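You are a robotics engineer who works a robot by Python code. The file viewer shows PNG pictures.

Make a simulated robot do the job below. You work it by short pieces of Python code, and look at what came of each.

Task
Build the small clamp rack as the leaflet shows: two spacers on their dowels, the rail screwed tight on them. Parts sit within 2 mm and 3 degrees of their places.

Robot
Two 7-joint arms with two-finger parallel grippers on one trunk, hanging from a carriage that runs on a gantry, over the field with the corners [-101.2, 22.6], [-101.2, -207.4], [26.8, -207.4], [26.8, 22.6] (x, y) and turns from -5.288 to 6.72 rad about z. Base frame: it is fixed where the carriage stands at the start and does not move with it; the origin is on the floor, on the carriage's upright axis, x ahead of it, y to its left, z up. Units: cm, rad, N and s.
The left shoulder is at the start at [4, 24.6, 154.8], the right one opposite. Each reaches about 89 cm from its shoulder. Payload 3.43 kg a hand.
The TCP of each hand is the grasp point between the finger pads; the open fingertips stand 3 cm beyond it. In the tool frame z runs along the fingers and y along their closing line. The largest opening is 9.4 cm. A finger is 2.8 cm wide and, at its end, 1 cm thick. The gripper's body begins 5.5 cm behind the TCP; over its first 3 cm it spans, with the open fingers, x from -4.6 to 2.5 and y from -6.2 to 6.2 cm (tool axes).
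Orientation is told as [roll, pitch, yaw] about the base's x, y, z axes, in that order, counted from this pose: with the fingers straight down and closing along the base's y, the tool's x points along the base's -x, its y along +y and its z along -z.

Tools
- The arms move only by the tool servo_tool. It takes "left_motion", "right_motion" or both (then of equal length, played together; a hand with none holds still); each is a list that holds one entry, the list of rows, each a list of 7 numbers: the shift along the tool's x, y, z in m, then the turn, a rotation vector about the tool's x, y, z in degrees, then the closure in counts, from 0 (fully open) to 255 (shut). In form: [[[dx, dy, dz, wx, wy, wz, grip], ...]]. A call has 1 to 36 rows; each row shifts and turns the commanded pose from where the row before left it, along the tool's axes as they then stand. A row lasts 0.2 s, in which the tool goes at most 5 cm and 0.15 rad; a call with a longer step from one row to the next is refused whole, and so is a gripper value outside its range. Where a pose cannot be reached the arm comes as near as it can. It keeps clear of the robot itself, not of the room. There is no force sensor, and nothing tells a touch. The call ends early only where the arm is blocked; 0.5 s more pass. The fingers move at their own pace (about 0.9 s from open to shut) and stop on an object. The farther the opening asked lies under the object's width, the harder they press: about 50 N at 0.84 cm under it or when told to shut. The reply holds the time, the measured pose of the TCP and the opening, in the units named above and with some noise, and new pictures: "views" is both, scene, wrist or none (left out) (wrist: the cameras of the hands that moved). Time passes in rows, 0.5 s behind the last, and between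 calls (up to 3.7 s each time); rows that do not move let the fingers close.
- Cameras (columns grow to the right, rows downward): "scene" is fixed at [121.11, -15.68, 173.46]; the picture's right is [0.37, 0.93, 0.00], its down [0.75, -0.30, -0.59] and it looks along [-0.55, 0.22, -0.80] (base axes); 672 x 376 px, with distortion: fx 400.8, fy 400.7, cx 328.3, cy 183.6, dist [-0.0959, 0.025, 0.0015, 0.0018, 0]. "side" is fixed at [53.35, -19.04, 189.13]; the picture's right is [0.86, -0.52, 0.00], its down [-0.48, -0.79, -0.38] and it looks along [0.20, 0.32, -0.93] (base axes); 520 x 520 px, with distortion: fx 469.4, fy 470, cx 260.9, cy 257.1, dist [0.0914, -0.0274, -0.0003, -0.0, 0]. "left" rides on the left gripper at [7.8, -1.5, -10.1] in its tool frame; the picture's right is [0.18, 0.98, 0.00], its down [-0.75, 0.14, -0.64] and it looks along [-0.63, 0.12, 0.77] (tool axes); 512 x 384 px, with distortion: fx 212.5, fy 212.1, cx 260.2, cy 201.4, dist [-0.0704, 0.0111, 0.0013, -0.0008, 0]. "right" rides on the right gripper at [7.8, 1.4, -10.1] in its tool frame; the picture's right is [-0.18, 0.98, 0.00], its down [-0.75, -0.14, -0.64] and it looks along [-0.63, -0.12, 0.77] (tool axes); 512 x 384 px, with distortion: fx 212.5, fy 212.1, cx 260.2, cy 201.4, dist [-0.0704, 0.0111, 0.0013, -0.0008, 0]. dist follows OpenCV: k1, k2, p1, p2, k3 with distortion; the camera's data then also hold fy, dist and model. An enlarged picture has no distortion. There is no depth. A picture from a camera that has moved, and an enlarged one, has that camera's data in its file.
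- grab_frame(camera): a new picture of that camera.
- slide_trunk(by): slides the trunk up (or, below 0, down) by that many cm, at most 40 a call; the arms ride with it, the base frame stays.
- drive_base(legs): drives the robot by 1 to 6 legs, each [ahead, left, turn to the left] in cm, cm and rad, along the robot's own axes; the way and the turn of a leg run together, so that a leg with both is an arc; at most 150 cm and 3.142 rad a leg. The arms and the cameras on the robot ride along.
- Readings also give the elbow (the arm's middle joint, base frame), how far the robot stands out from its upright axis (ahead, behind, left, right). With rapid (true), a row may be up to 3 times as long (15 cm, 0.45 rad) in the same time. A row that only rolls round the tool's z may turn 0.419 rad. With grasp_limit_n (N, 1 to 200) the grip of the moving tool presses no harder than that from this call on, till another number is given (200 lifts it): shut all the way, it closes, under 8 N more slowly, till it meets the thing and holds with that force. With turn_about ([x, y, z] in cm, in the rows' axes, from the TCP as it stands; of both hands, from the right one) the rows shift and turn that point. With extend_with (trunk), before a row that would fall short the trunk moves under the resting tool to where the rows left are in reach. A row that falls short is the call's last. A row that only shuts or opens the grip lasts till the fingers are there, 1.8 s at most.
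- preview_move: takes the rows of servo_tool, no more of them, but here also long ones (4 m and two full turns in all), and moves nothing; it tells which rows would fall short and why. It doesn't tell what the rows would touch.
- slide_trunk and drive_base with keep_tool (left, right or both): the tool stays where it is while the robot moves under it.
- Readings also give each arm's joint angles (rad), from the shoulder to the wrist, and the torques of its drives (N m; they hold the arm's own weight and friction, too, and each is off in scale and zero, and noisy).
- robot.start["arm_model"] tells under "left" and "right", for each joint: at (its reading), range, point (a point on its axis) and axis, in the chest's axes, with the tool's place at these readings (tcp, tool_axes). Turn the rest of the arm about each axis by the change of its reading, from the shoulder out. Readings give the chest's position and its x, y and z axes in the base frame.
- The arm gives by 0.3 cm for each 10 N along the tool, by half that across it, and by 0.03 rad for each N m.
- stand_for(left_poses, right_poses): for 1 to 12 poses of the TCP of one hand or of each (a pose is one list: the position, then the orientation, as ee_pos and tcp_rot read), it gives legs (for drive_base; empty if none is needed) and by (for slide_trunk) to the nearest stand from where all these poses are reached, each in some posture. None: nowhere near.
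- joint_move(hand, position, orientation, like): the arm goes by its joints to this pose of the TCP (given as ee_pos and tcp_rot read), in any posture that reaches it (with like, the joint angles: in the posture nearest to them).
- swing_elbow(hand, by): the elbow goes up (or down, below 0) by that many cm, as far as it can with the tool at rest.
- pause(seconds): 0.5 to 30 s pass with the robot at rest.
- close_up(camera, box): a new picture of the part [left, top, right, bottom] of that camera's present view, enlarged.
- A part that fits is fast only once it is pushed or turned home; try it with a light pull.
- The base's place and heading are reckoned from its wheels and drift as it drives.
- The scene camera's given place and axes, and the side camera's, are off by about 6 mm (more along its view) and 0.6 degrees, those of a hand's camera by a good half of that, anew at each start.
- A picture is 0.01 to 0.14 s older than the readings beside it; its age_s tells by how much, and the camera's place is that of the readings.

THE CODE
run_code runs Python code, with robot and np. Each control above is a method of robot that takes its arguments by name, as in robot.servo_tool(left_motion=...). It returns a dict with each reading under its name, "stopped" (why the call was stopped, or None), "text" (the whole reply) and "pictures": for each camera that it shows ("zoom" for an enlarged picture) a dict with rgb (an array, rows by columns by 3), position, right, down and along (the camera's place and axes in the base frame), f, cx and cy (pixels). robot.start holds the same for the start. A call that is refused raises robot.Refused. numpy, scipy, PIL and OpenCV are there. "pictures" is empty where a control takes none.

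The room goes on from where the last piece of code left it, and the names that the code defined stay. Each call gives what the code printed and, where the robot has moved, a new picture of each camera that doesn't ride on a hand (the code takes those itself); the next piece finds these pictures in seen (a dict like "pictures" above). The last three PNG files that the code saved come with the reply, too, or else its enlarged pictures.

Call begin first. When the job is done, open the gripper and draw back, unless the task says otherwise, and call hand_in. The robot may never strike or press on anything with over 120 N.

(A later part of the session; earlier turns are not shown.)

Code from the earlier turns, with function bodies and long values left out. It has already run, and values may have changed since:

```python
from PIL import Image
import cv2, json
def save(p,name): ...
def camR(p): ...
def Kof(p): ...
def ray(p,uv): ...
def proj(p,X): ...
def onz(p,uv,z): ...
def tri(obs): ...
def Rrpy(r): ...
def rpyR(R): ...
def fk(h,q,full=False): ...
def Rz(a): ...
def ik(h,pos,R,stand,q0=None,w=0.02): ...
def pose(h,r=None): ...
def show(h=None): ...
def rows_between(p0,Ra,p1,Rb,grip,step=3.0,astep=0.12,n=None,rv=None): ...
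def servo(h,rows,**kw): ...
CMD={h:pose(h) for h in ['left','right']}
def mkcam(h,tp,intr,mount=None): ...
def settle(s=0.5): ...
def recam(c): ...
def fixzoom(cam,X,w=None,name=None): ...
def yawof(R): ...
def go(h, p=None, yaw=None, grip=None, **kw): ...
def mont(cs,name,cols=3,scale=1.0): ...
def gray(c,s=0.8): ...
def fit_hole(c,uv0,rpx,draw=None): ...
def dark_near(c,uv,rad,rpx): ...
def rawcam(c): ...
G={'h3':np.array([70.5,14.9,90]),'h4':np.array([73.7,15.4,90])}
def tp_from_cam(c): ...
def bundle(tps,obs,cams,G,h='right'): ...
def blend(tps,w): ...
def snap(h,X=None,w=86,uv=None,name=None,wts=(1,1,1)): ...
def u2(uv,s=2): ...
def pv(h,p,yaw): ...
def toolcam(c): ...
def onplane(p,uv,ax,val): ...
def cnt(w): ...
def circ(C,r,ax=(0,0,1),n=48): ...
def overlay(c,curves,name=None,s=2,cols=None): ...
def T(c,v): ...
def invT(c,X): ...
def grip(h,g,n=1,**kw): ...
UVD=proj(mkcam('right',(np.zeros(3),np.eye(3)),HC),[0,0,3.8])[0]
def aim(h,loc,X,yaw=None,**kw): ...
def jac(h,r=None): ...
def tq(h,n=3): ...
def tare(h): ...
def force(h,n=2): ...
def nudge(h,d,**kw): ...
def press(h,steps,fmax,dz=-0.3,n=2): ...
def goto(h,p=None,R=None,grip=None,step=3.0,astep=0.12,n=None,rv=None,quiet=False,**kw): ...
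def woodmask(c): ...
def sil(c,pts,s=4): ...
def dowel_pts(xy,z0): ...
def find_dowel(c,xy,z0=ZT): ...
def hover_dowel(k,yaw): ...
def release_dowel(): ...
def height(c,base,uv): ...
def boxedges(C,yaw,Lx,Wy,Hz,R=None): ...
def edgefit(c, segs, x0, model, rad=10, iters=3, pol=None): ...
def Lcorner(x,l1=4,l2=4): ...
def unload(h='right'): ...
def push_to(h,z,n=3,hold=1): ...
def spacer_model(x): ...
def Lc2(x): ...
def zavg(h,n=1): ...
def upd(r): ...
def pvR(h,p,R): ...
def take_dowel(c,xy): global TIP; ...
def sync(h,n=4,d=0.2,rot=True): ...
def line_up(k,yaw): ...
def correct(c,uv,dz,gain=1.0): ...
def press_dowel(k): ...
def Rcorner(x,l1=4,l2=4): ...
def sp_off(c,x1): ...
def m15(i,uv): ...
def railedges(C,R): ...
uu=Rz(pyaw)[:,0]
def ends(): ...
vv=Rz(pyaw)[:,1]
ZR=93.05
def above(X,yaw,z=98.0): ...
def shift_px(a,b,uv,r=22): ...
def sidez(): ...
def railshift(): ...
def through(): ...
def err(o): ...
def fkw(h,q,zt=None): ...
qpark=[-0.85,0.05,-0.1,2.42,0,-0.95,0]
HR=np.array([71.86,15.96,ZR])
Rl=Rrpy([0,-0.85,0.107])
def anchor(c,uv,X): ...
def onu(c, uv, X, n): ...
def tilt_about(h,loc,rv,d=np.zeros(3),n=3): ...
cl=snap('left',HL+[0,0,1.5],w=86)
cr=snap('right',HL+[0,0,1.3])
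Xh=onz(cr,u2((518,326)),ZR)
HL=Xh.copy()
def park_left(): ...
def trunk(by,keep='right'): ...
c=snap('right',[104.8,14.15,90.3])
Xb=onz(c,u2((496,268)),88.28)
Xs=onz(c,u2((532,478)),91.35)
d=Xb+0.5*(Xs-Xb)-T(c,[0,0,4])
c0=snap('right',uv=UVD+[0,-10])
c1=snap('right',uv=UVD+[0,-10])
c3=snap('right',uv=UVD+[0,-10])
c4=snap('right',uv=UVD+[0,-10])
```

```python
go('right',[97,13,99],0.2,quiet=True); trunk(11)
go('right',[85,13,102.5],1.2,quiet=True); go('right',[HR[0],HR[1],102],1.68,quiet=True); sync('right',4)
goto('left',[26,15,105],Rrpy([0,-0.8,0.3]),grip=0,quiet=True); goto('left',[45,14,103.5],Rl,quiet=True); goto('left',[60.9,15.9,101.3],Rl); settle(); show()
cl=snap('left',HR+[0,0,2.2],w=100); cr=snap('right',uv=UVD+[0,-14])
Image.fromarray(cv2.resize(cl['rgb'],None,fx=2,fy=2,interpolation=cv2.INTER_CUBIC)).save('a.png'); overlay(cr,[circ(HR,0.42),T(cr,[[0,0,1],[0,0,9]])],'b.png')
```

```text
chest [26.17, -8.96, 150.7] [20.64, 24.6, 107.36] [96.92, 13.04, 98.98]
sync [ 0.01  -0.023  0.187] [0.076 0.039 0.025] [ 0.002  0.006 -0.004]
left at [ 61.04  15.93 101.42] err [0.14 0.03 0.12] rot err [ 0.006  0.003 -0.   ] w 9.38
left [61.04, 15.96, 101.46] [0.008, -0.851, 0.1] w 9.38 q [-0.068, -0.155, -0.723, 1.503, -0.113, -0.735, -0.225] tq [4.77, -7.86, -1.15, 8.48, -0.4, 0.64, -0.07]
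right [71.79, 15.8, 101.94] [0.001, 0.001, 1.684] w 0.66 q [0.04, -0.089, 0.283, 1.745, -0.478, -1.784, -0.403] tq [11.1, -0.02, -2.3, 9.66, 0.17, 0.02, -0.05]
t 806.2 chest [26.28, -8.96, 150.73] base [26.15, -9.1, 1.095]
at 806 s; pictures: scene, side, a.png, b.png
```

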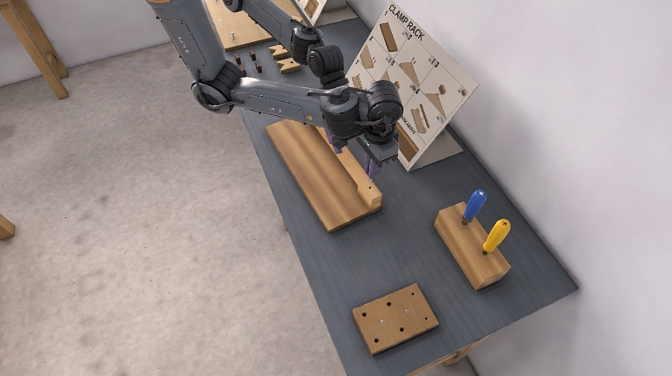

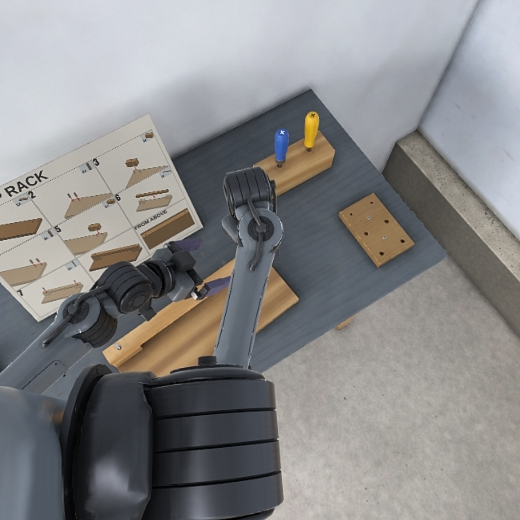

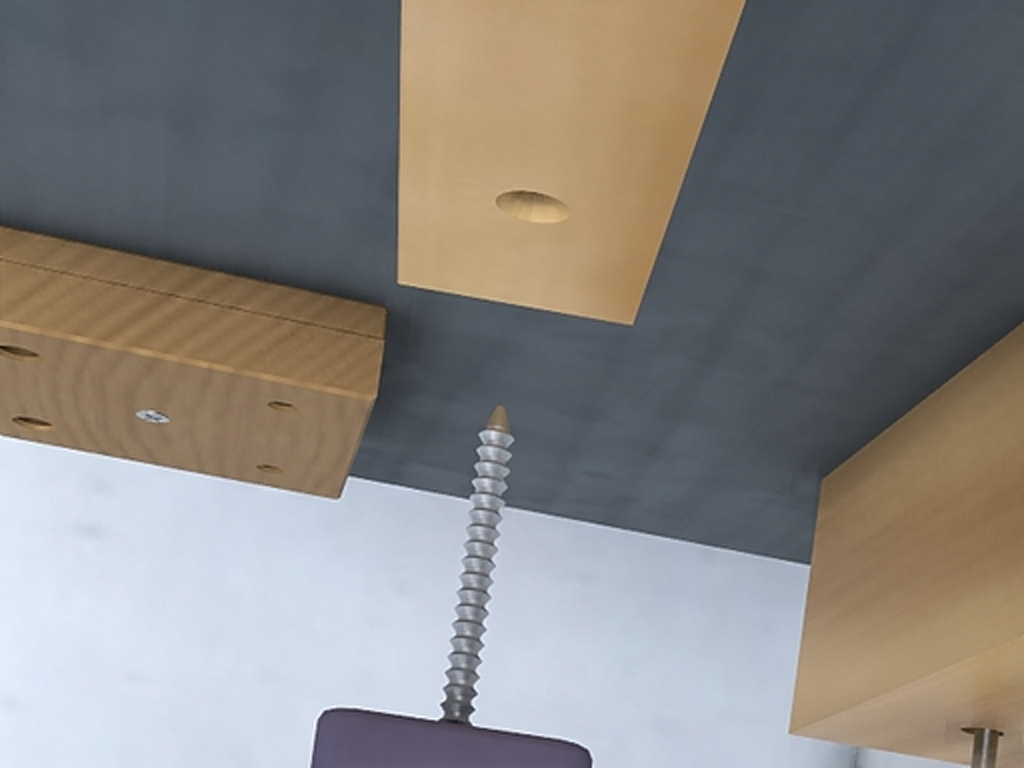

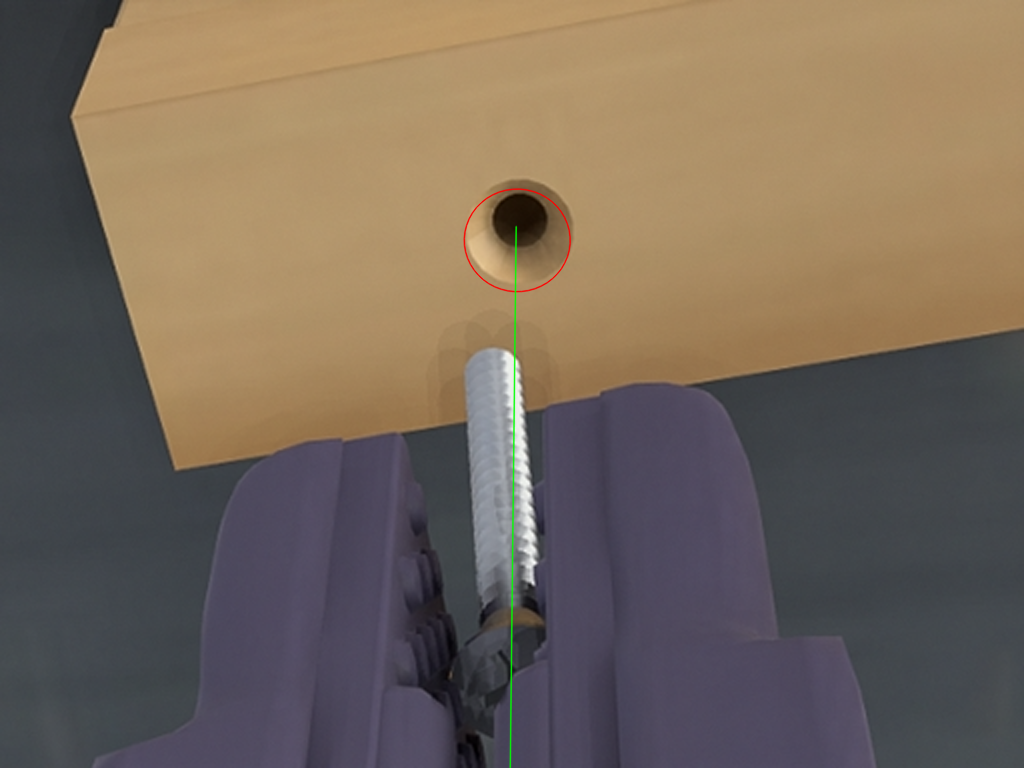

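```python
Xh=onz(cr,u2((520,230)),ZR); cla=anchor(cl,u2((533.5,206.5)),Xh); print('hole',Xh)
tipL=onu(cla,u2((502,406)),Xh+0.2*uu,uu); topL=onu(cla,u2((457,712)),Xh+0.05*uu,uu); lv=(topL-tipL)@vv/(topL-tipL)[2]
tipR=onz(cr,u2((491,359)),tipL[2]); topR=onz(cr,u2((511,630)),tipL[2]+4.05); lu=(topR-tipR)@uu/4.05
print(tipL,tipR,topL,topR,'lean u,v',lu,lv)
tip=tipR+vv*((tipL-tipR)@vv); STIP=invT(cr,tip); print(STIP)
d=Xh-tip; d[2]+=0.35
tilt_about('right',STIP,uu*lv-vv*lu,d,n=5); tare('right')
def look2(uvL,name='a.png'):
    global cl,cr
    cl=snap('left',Xh+[0,0,1.5],w=86); cr=snap('right',uv=UVD+[0,-14]); tp_=T(cr,STIP)
    i1=overlay(anchor(cl,u2(uvL),Xh) if uvL else cl,[[Xh,Xh+[0,0,4]]],s=2); i2=overlay(cr,[[tp_],circ([tp_[0],tp_[1],ZR],0.42),[tp_,tp_+[0,0,4]]],s=2)
    Image.fromarray(i1).save('a.png'); Image.fromarray(i2).save('b.png')
look2(None)
```

```text
hole [71.828 15.876 93.05 ]
[72.031 15.858 95.278] [72.034 15.905 95.278] [71.885 15.815 98.804] [71.853 15.732 99.328] lean u,v -0.04890125395866148 -0.007616372409264464
[ 0.033 -0.174  6.695]
at 809 s; pictures: scene, side, a.png, b.png
```

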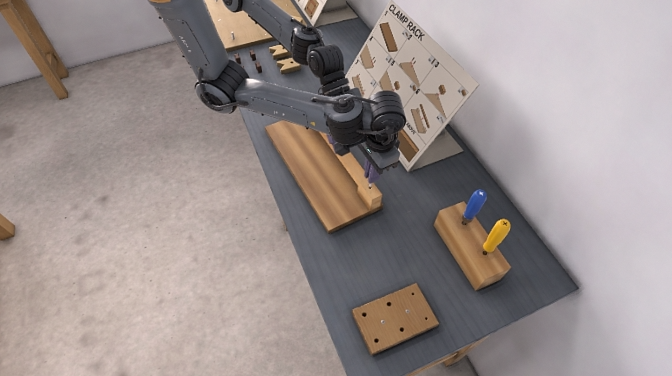

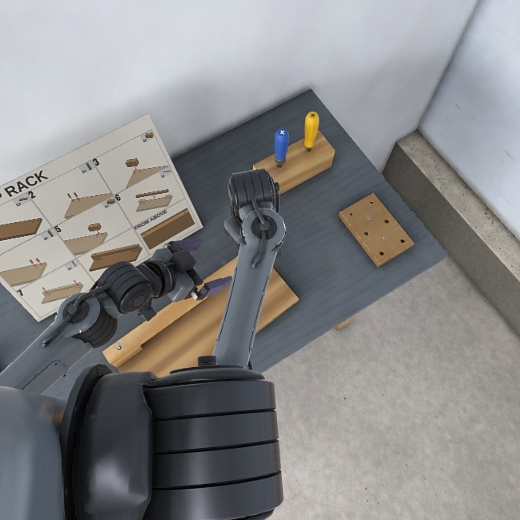

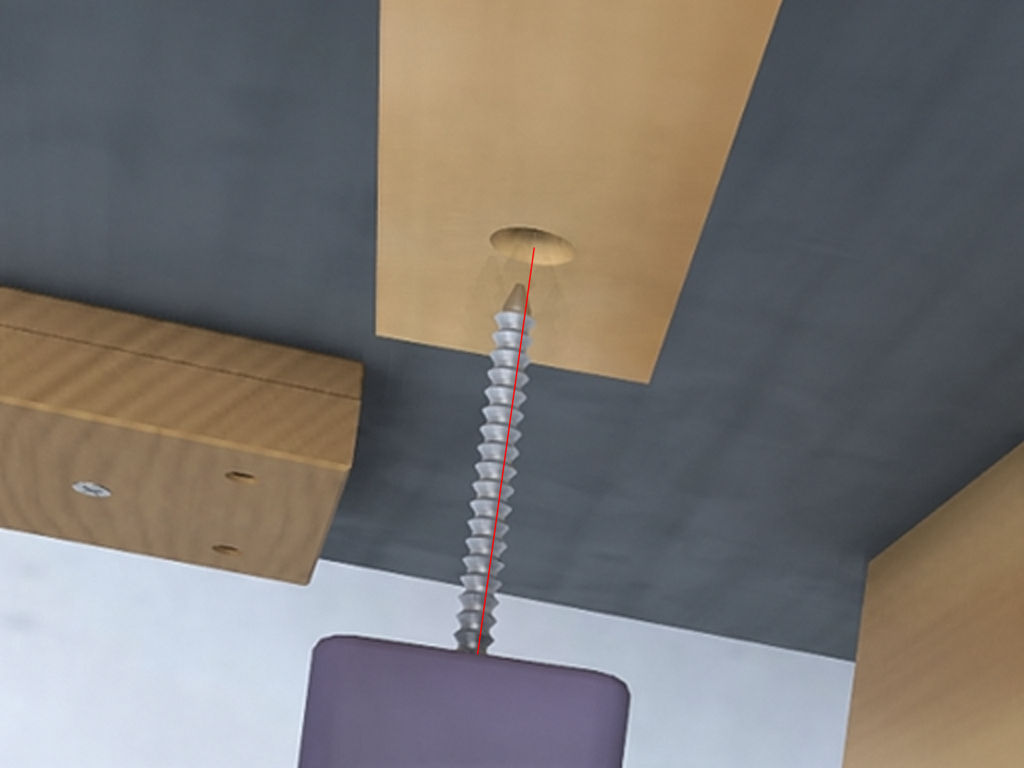

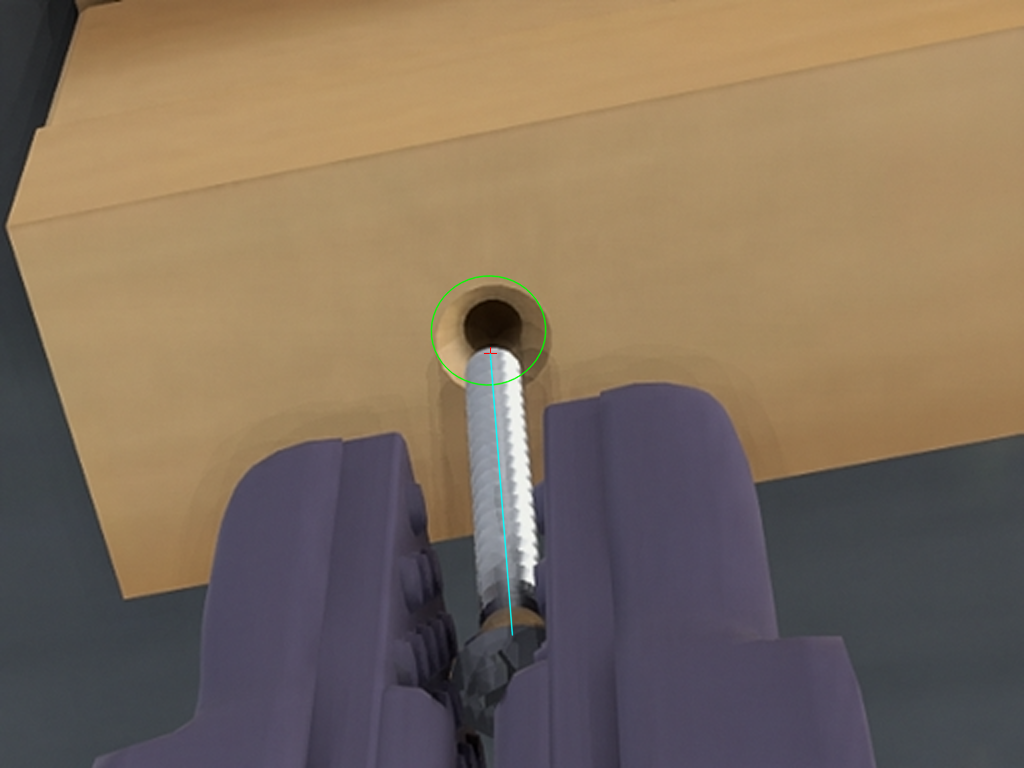

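```python
goto('right',CMD['right'][0]-0.02*uu+0.06*vv+[0,0,-0.4],n=2); settle(); look2((532.5,246))
```

```text
right at [71.88 16.2  99.63] err [-0.063  0.08  -0.092] rot err [-0.004 -0.001  0.006] w 0.66
at 810 s; pictures: scene, side, a.png, b.png
```

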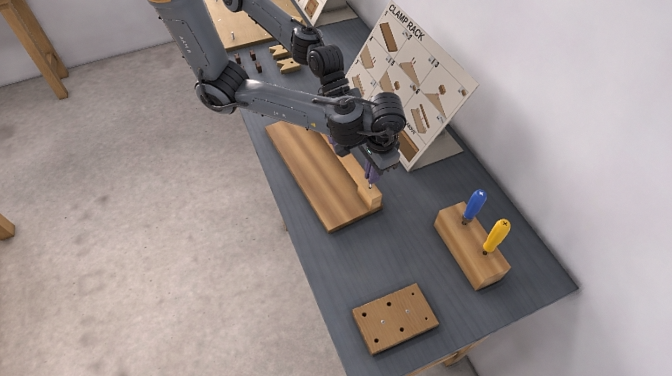

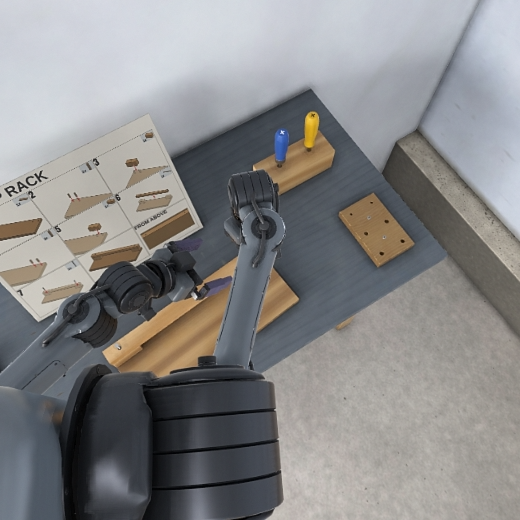

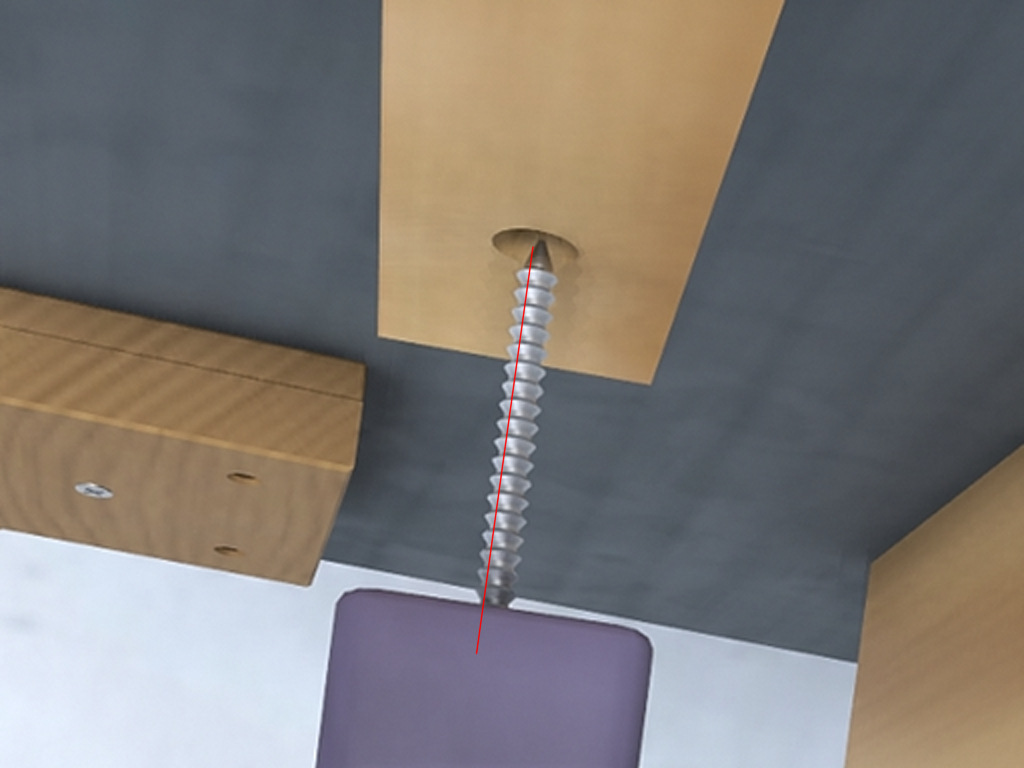

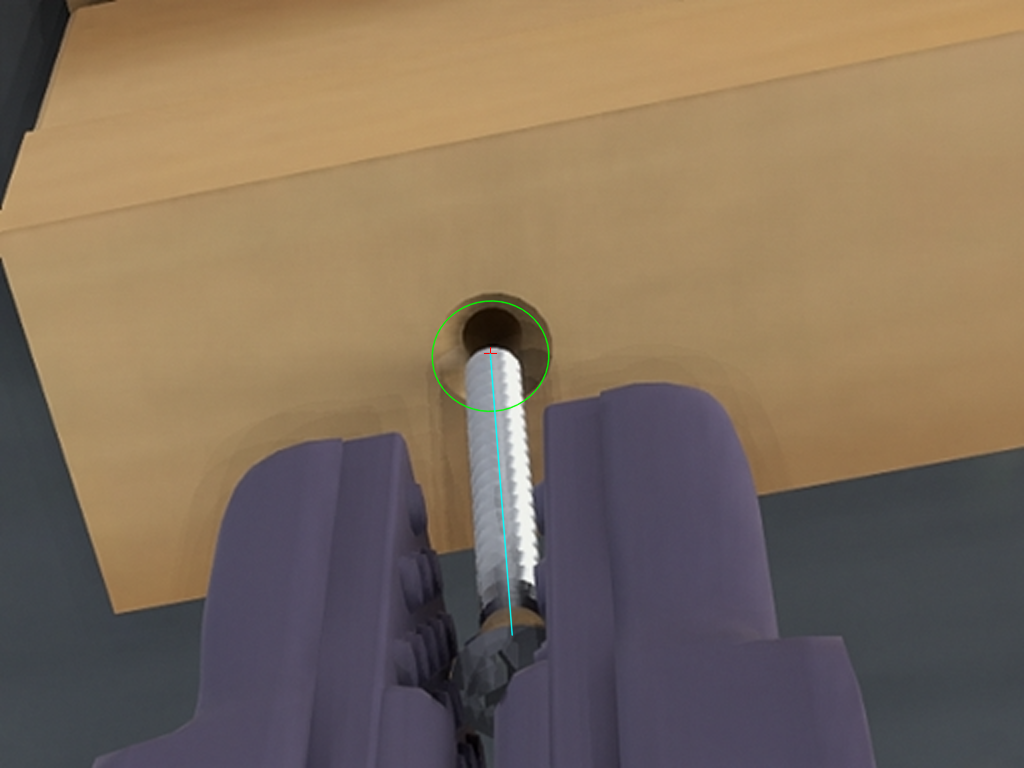

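```python
goto('right',CMD['right'][0]-0.045*vv+[0,0,-0.25],n=2); settle(); c_a=snap('left',Xh+[0,0,1.5],w=86)
goto('right',CMD['right'][0]+[0,0,-0.7],n=4); settle(); c_b=snap('left',Xh+[0,0,1.5],w=86)
goto('right',CMD['right'][0]+[0,0,-0.7],n=4); print(force('right',1)); c_c=snap('left',Xh+[0,0,1.5],w=86); cr=snap('right',uv=UVD+[0,-14])
mont([overlay(c,[[Xh,Xh+[0,0,4]]],s=1.2) for c in (c_a,c_b,c_c)]+[cr['rgb']],'a.png',2)
```

```text
right at [72.01 16.14 99.46] err [ 0.062  0.065 -0.012] rot err [-0.004 -0.001  0.006] w 0.66
right at [72.01 16.09 98.69] err [ 0.062  0.015 -0.082] rot err [-0.006 -0.004  0.006] w 0.66
right at [71.88 16.03 98.09] err [-0.068 -0.045  0.018] rot err [-0.005 -0.005  0.007] w 0.66
[-0.164  0.396 -0.881 -0.194 -0.316 -0.004]
at 815 s; pictures: scene, side, a.png
```

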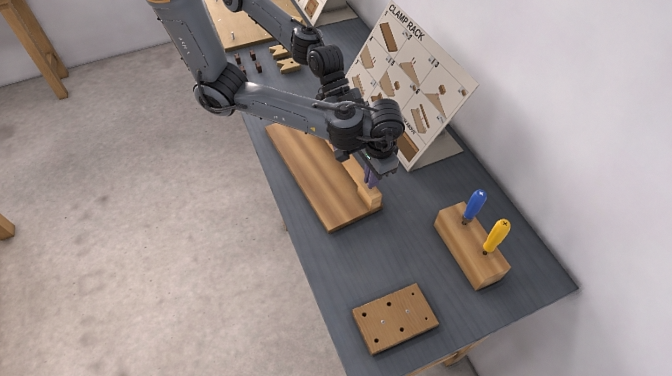

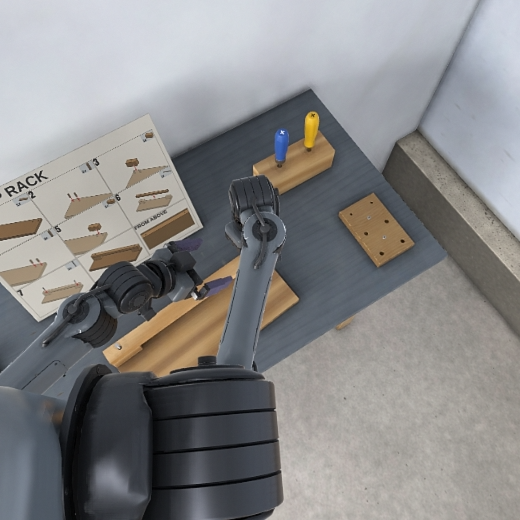

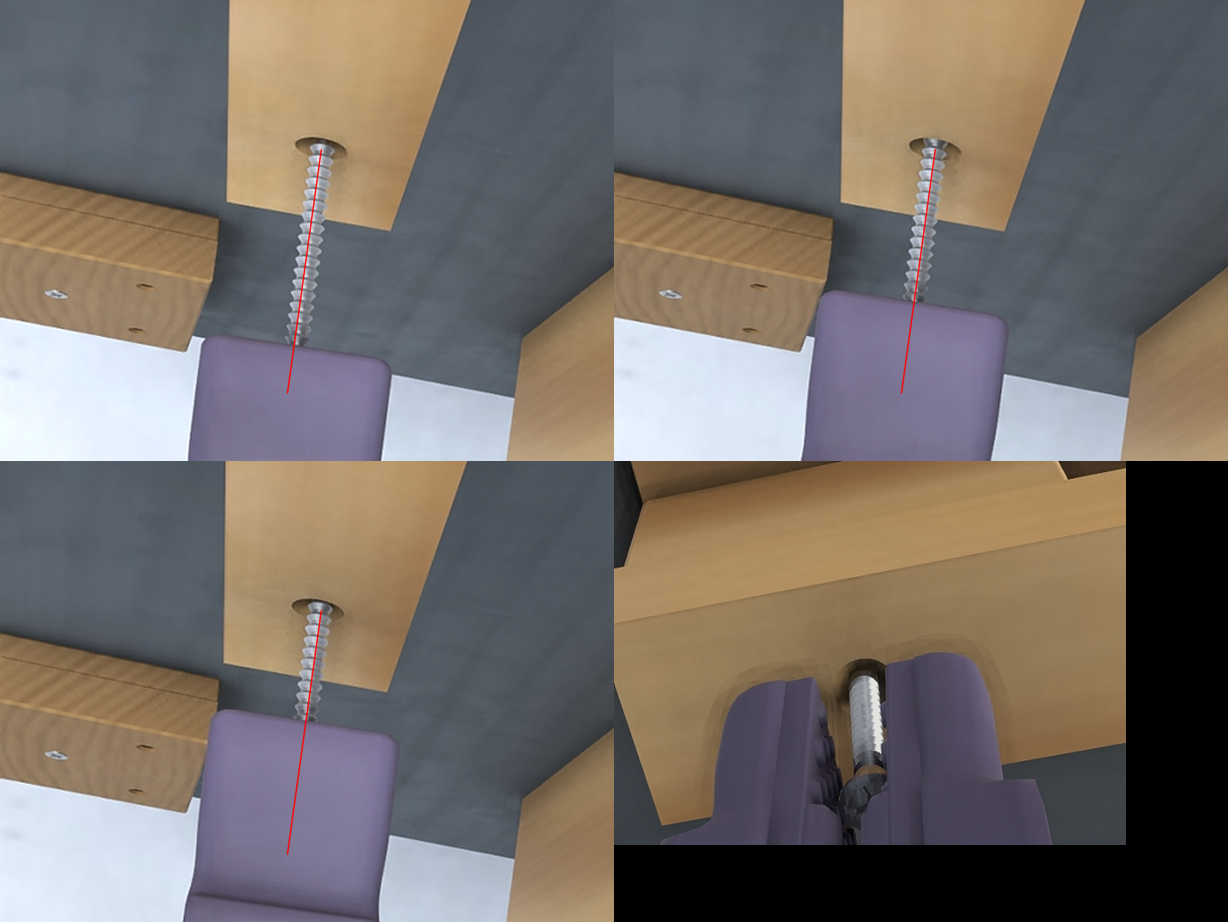

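```python
goto('right',CMD['right'][0]+0.04*vv+[0,0,-0.25],n=2); grip('right',cnt(1.8),2); settle(1.0)
goto('right',CMD['right'][0]+[0,0,2.5],step=0.5); go('right',[HR[0],HR[1],100.5],1.68,quiet=True); settle()
cl=snap('left',Xh+[0,0,1.5],w=86); cr=snap('right',HR+[0,0,1.3])
overlay(cl,[[Xh,Xh+[0,0,4]]],'a.png'); overlay(cr,[circ(Xh,0.42),circ(Xh+[0,0,2.2],0.4)],'b.png')
```

```text
right at [71.99 16.05 97.79] err [ 0.046 -0.065 -0.032] rot err [-0.007 -0.004  0.005] w 0.66
right w 1.74
right at [ 72.15  16.08 100.48] err [ 0.206 -0.035  0.158] rot err [-0.004 -0.002  0.006] w 1.74
at 820 s; pictures: scene, side, a.png, b.png
```

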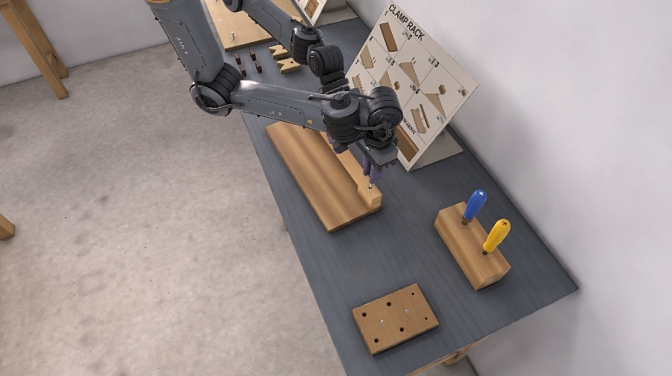

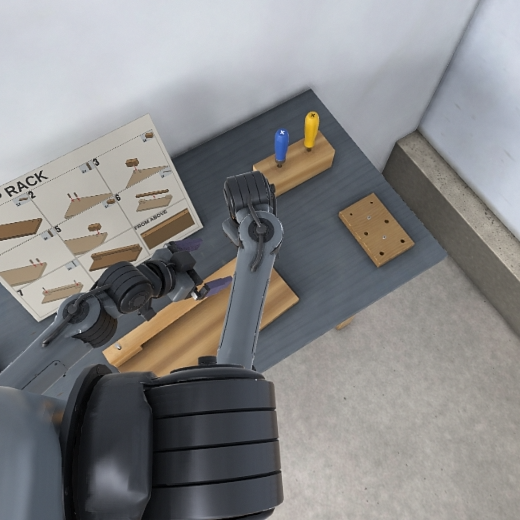

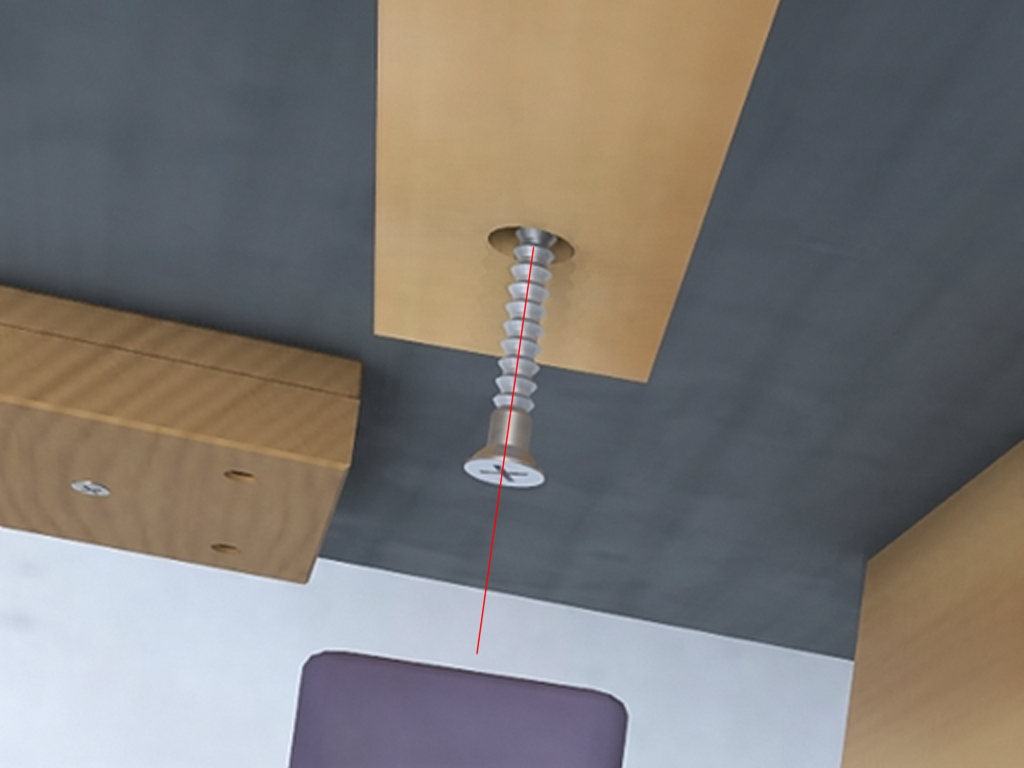

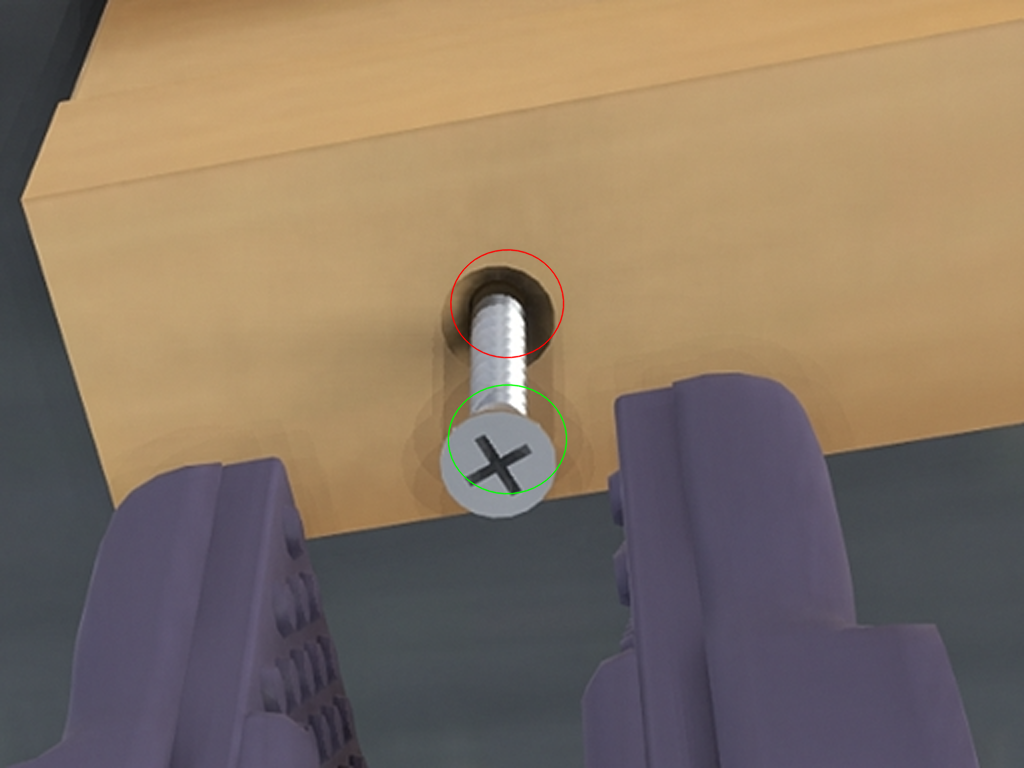

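```python
HR=onz(cr,u2((498,320)),ZR); print(HR,HL)
go('right',[HR[0],HR[1],102],quiet=True); go('right',[84,17,104],1.4,quiet=True,grip=0)
go('right',[88,21,103],1.3,quiet=True); settle(); show('right')
DV=[snap('right',[91,32,95],w=230)]
c=snap('right',name='a.png'); save(DV[0],'b.png')
c=snap('left',[90,32,97],w=130,name='c.png')
```

```text
[71.902 15.996 93.05 ] [38.412 12.53  93.05 ]
right [88.18, 21.26, 103.01] [0.002, 0.004, 1.308] w 9.37 q [0.44, 0.138, 0.347, 1.201, -0.288, -1.67, -0.298] tq [17.35, 4.39, -1.73, 9.8, 0.1, 0.06, -0.03]
t 823.2 chest [26.28, -8.96, 150.73] base [26.15, -9.1, 1.095]
at 823 s; pictures: scene, side, a.png, b.png, c.png
```

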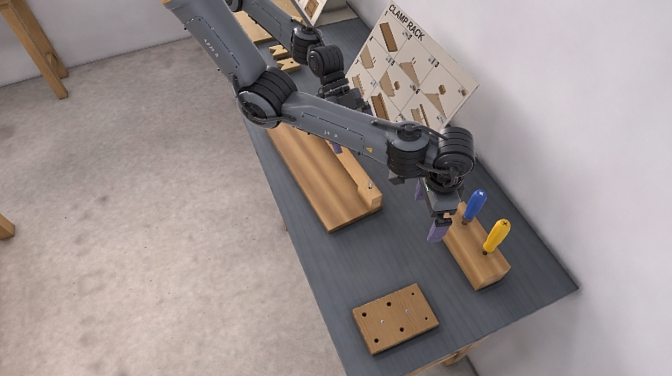

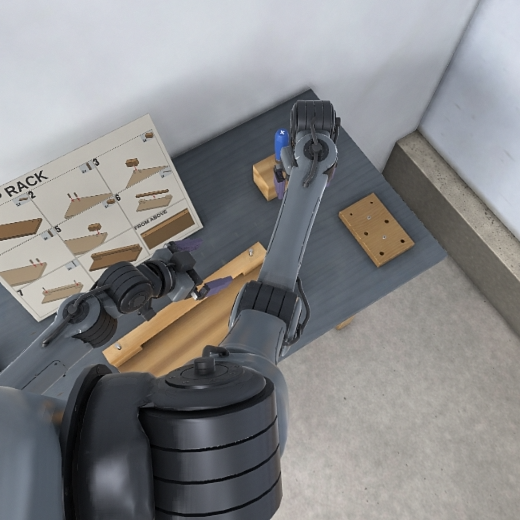

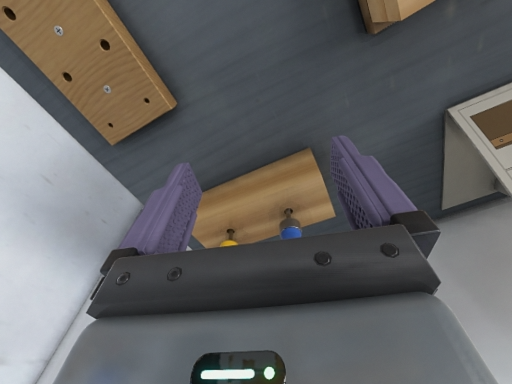

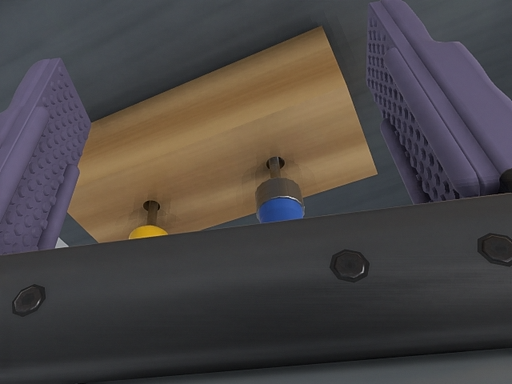

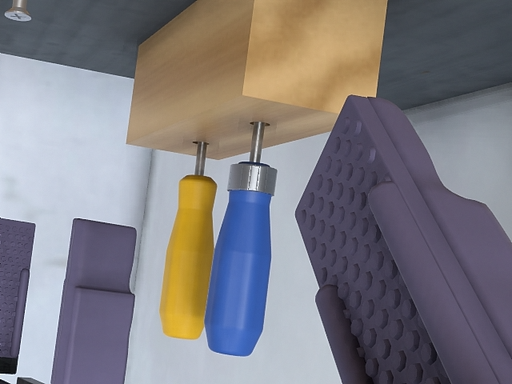

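```python
go('right',[87,21,111.5],1.3,quiet=True); go('right',[89.5,31.5,111.5],1.3,quiet=True); sync('right',4); settle(); show('right')
DV=[snap('right',[89.5,32,100],w=130)]
go('right',[89.5,32,111.5],0.0,quiet=True,astep=0.14); sync('right',2); settle(); show('right'); DV.append(snap('right',[89.5,32,100],w=130))
for c,n in zip(DV,'ab'): Image.fromarray(cv2.resize(c['rgb'],None,fx=2,fy=2,interpolation=cv2.INTER_CUBIC)).save(n+'.png')
DL=snap('left',[89.7,32,98],w=130); Image.fromarray(cv2.resize(DL['rgb'],None,fx=2,fy=2,interpolation=cv2.INTER_CUBIC)).save('c.png')
```

```text
sync [-0.03   0.095 -0.003] [0.086 0.066 0.075] [-0.003  0.004  0.008]
right [89.53, 31.62, 111.55] [-0.005, -0.002, 1.296] w 9.37 q [0.785, 0.141, 0.089, 0.895, 0.279, -1.689, -0.642] tq [23.52, 2.91, -1.33, 9.25, 0.15, 0.03, -0.04]
t 829.9 chest [26.28, -8.96, 150.74] base [26.15, -9.1, 1.095]
sync [0.045 0.005 0.02 ] [0.005 0.015 0.02 ] [ 0.003 -0.003 -0.006]
right [89.4, 32.09, 111.49] [0.002, -0.002, 0.002] w 9.37 q [0.932, 0.093, 0.052, 0.648, 0.88, -1.587, 0.105] tq [24.69, 1.55, -2.1, 8.94, 0.19, -0.03, -0.06]
t 834.5 chest [26.14, -8.98, 150.65] base [26.15, -9.1, 1.095]
at 834 s; pictures: scene, side, a.png, b.png, c.png
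```

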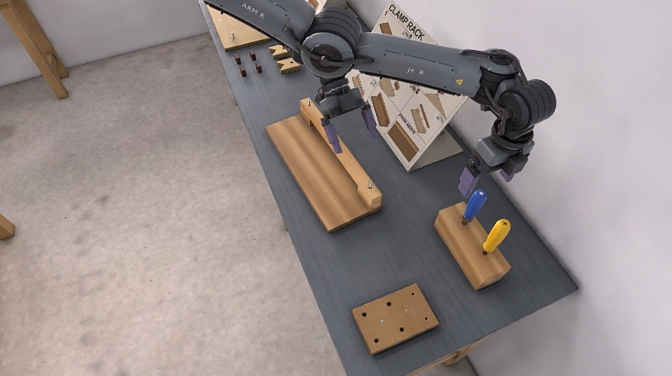

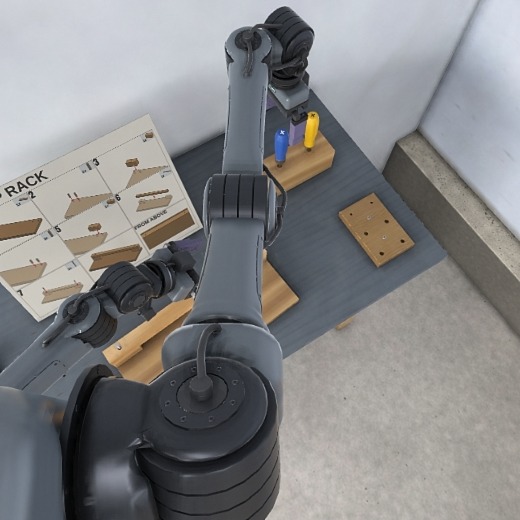

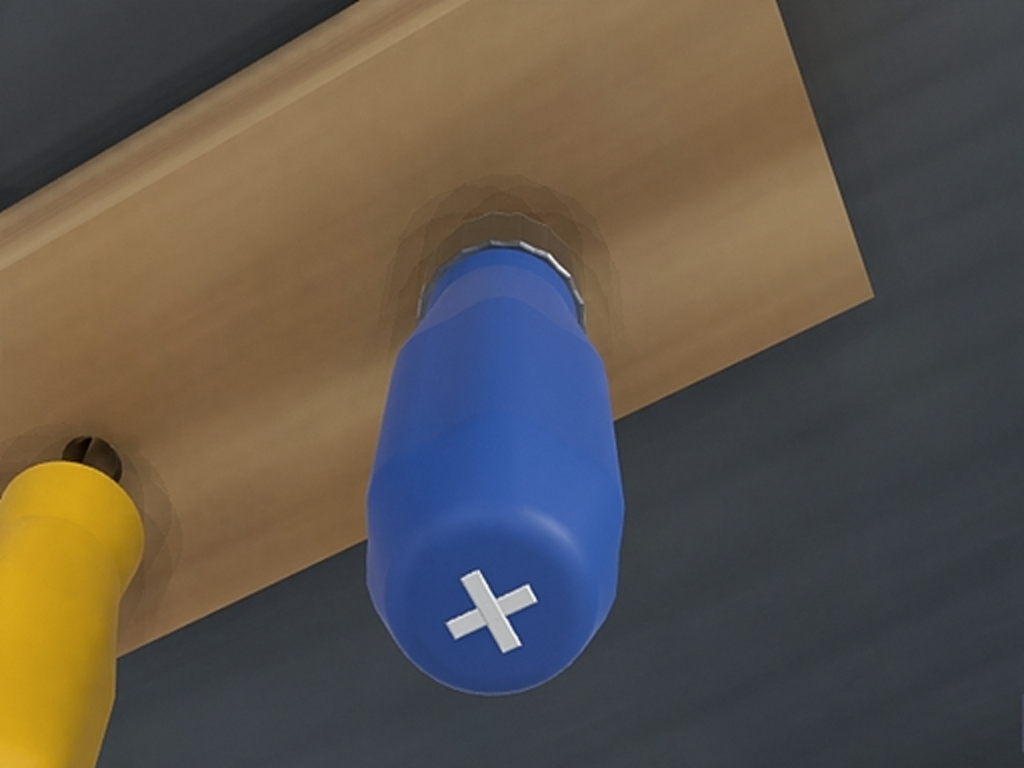

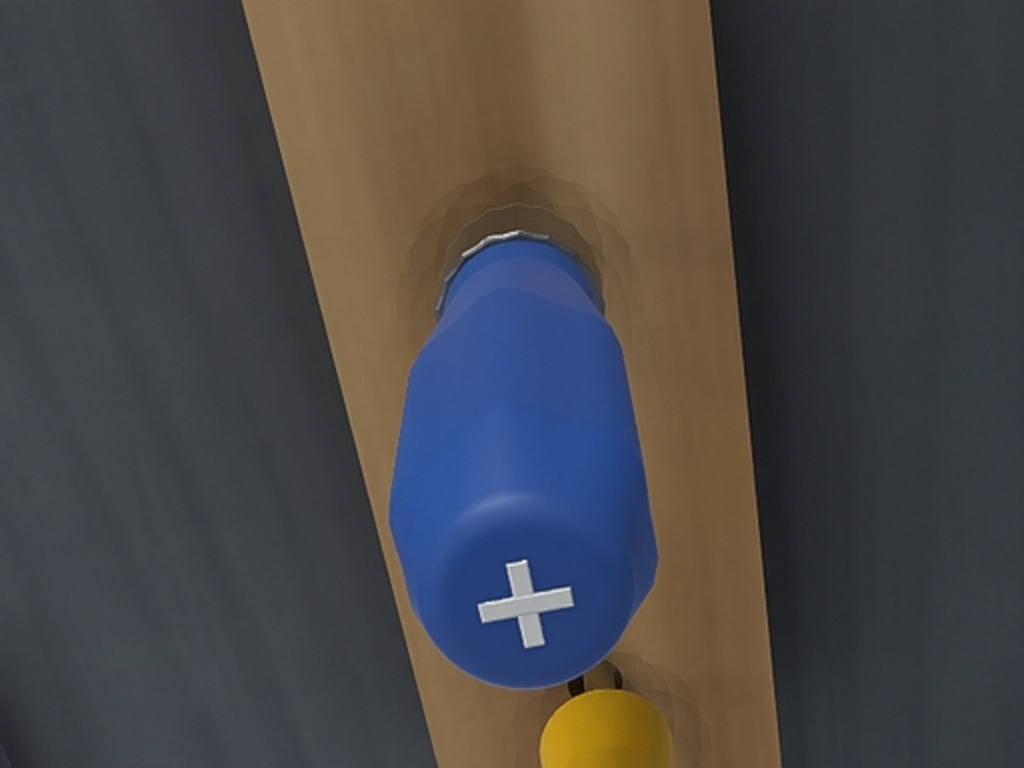

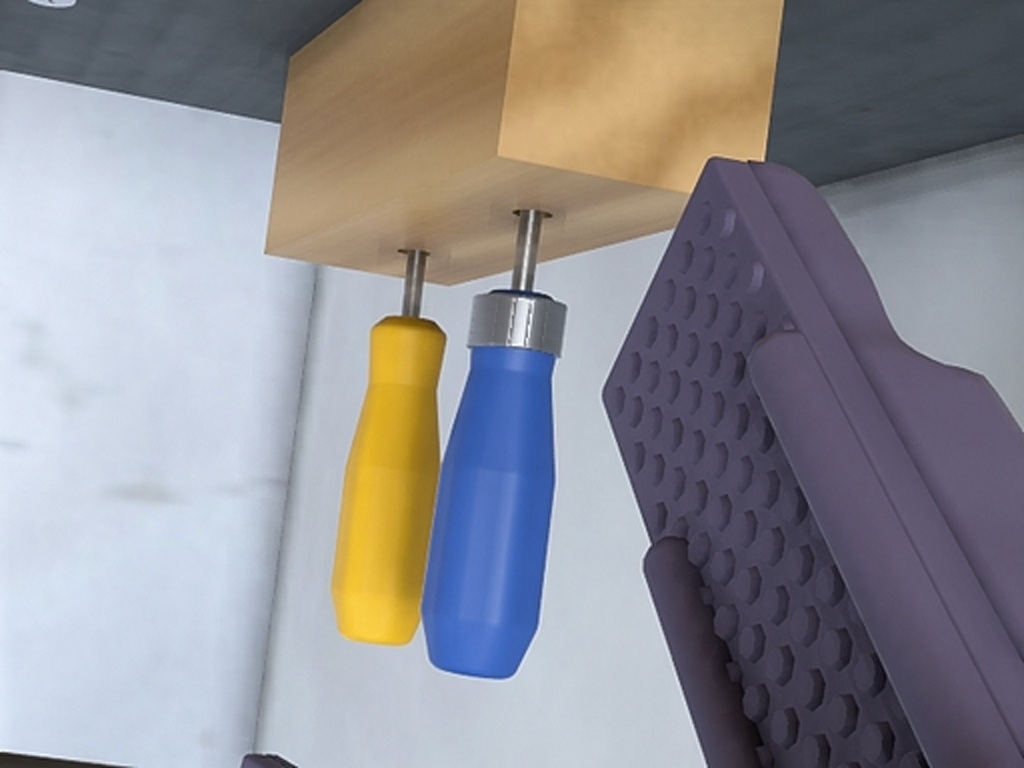

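```python
BT,e=tri([(DV[0],u2((491,611))),(DV[1],u2((525,604)))]); print('top',BT,e)
DLa=anchor(DL,u2((470,672)),BT); w=(BT-DL['position'])*[1,1,0]; w/=np.linalg.norm(w)
for nm,uv in [('top',(470,672)),('shoulder',(480,618)),('straight end',(497,474)),('neck',(514,375)),('collar top',(516,350)),('collar bot',(522,297)),('hole',(532,212))]: print(nm,onu(DLa,u2(uv),BT,w))
print('dia',np.linalg.norm(onu(DLa,u2((424,605)),BT,w)-onu(DLa,u2((540,620)),BT,w)),np.linalg.norm(onu(DLa,u2((442,465)),BT,w)-onu(DLa,u2((555,480)),BT,w)),'collar',np.linalg.norm(onu(DLa,u2((470,315)),BT,w)-onu(DLa,u2((565,327)),BT,w)),'shaft',np.linalg.norm(onu(DLa,u2((517,250)),BT,w)-onu(DLa,u2((539,252)),BT,w)))
for c,n in zip(DV,'ab'): overlay(c,[circ(BT,1.0),circ(BT-[0,0,1.5],1.5),circ(BT-[0,0,5.3],1.5),circ(BT-[0,0,8.6],1.27)],n+'.png')
```

```text
top [ 89.843  32.081 105.48 ] [0.015, 0.015]
top [ 89.843  32.081 105.48 ]
shoulder [ 89.81   32.155 103.987]
straight end [ 89.827  32.118 100.026]
neck [89.78  32.221 97.269]
collar top [89.793 32.191 96.578]
collar bot [89.803 32.171 95.106]
hole [89.813 32.148 92.735]
dia 3.1262863458329684 3.0574751131697924 collar 2.578071178399581 shaft 0.5950064896374584
at 834 s; pictures: a.png, b.png
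```

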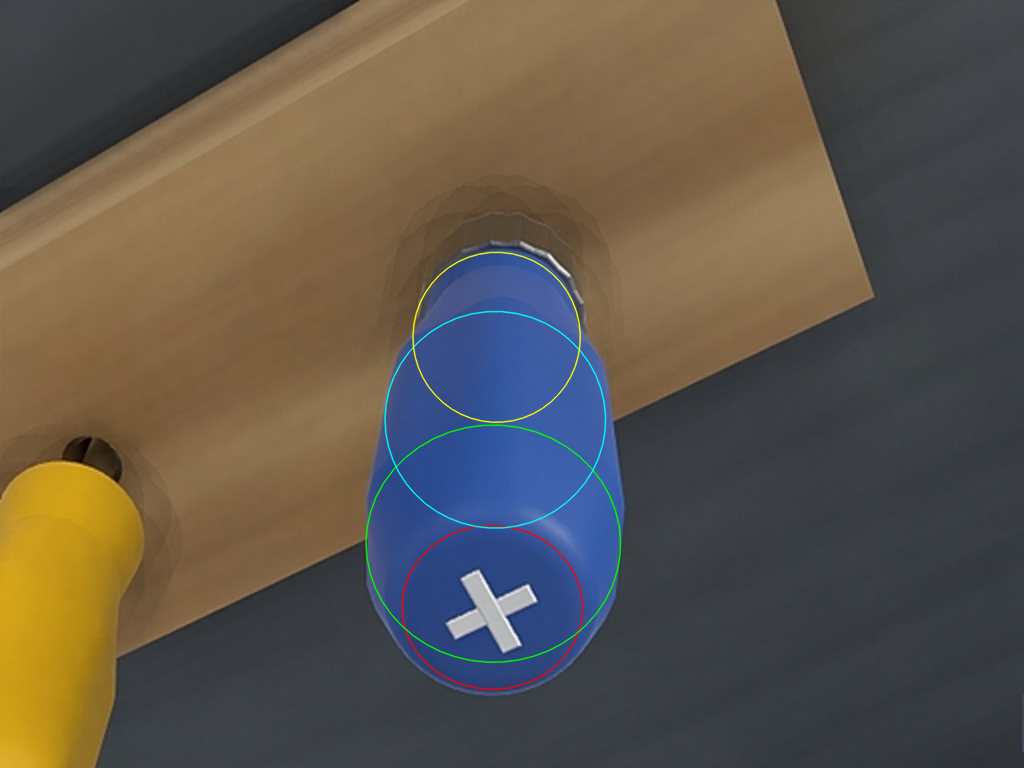

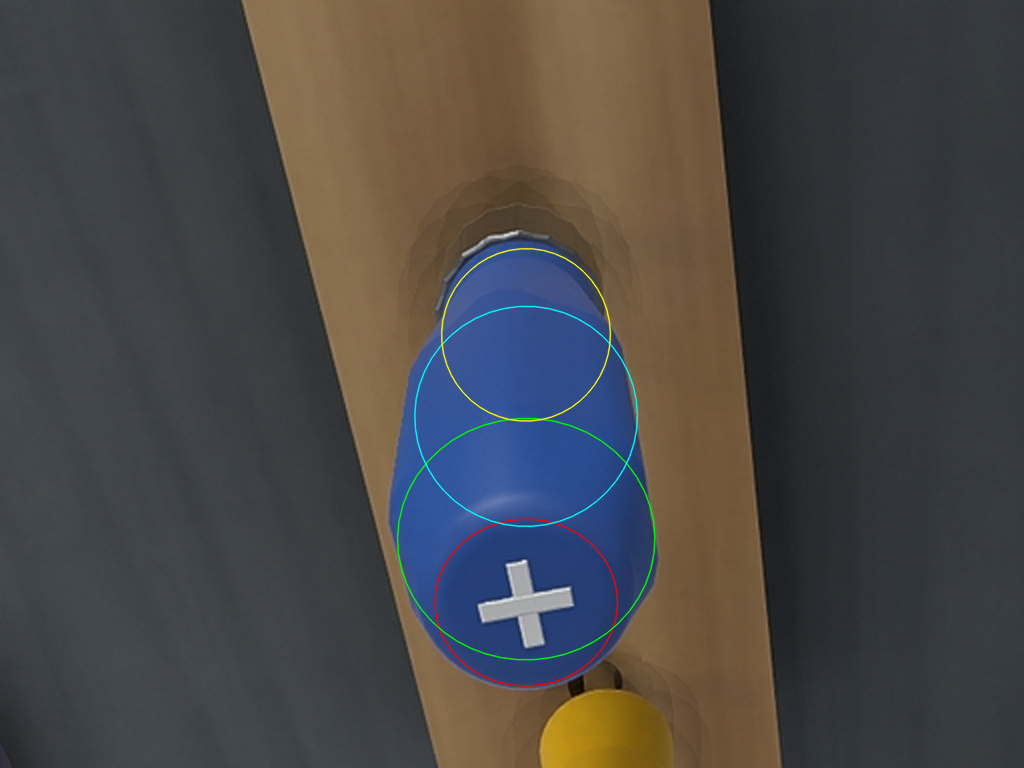

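```python
go('right',[89.79,32.04,109.5],0.0,grip=cnt(5.0),quiet=True); go('right',[89.79,32.04,100.9],step=1.0); sync('right',4,0.12); settle()
c0=snap('right',[89.8,32.05,99],w=200); print(c0['tp'][0])
overlay(c0,[T(c0,[[0,0,-4],[0,0,10]]),circ(T(c0,[0,0,-3.1]),1.5),circ(T(c0,[0,0,0.8]),1.5),circ(T(c0,[0,0,4.3]),1.29),circ(T(c0,[0,0,8.2]),0.3)],'a.png')
DL=snap('left',[89.7,32,98],w=130,name='b.png')
```

```text
right at [ 89.78  32.07 100.85] err [-0.01  0.03 -0.05] rot err [-0.001 -0.001  0.005] w 5.01
sync [-0.003  0.11  -0.033] [0.04  0.087 0.033] [ 0.    -0.002  0.005]
[ 89.766  31.935 100.863]
at 842 s; pictures: scene, side, a.png, b.png
```

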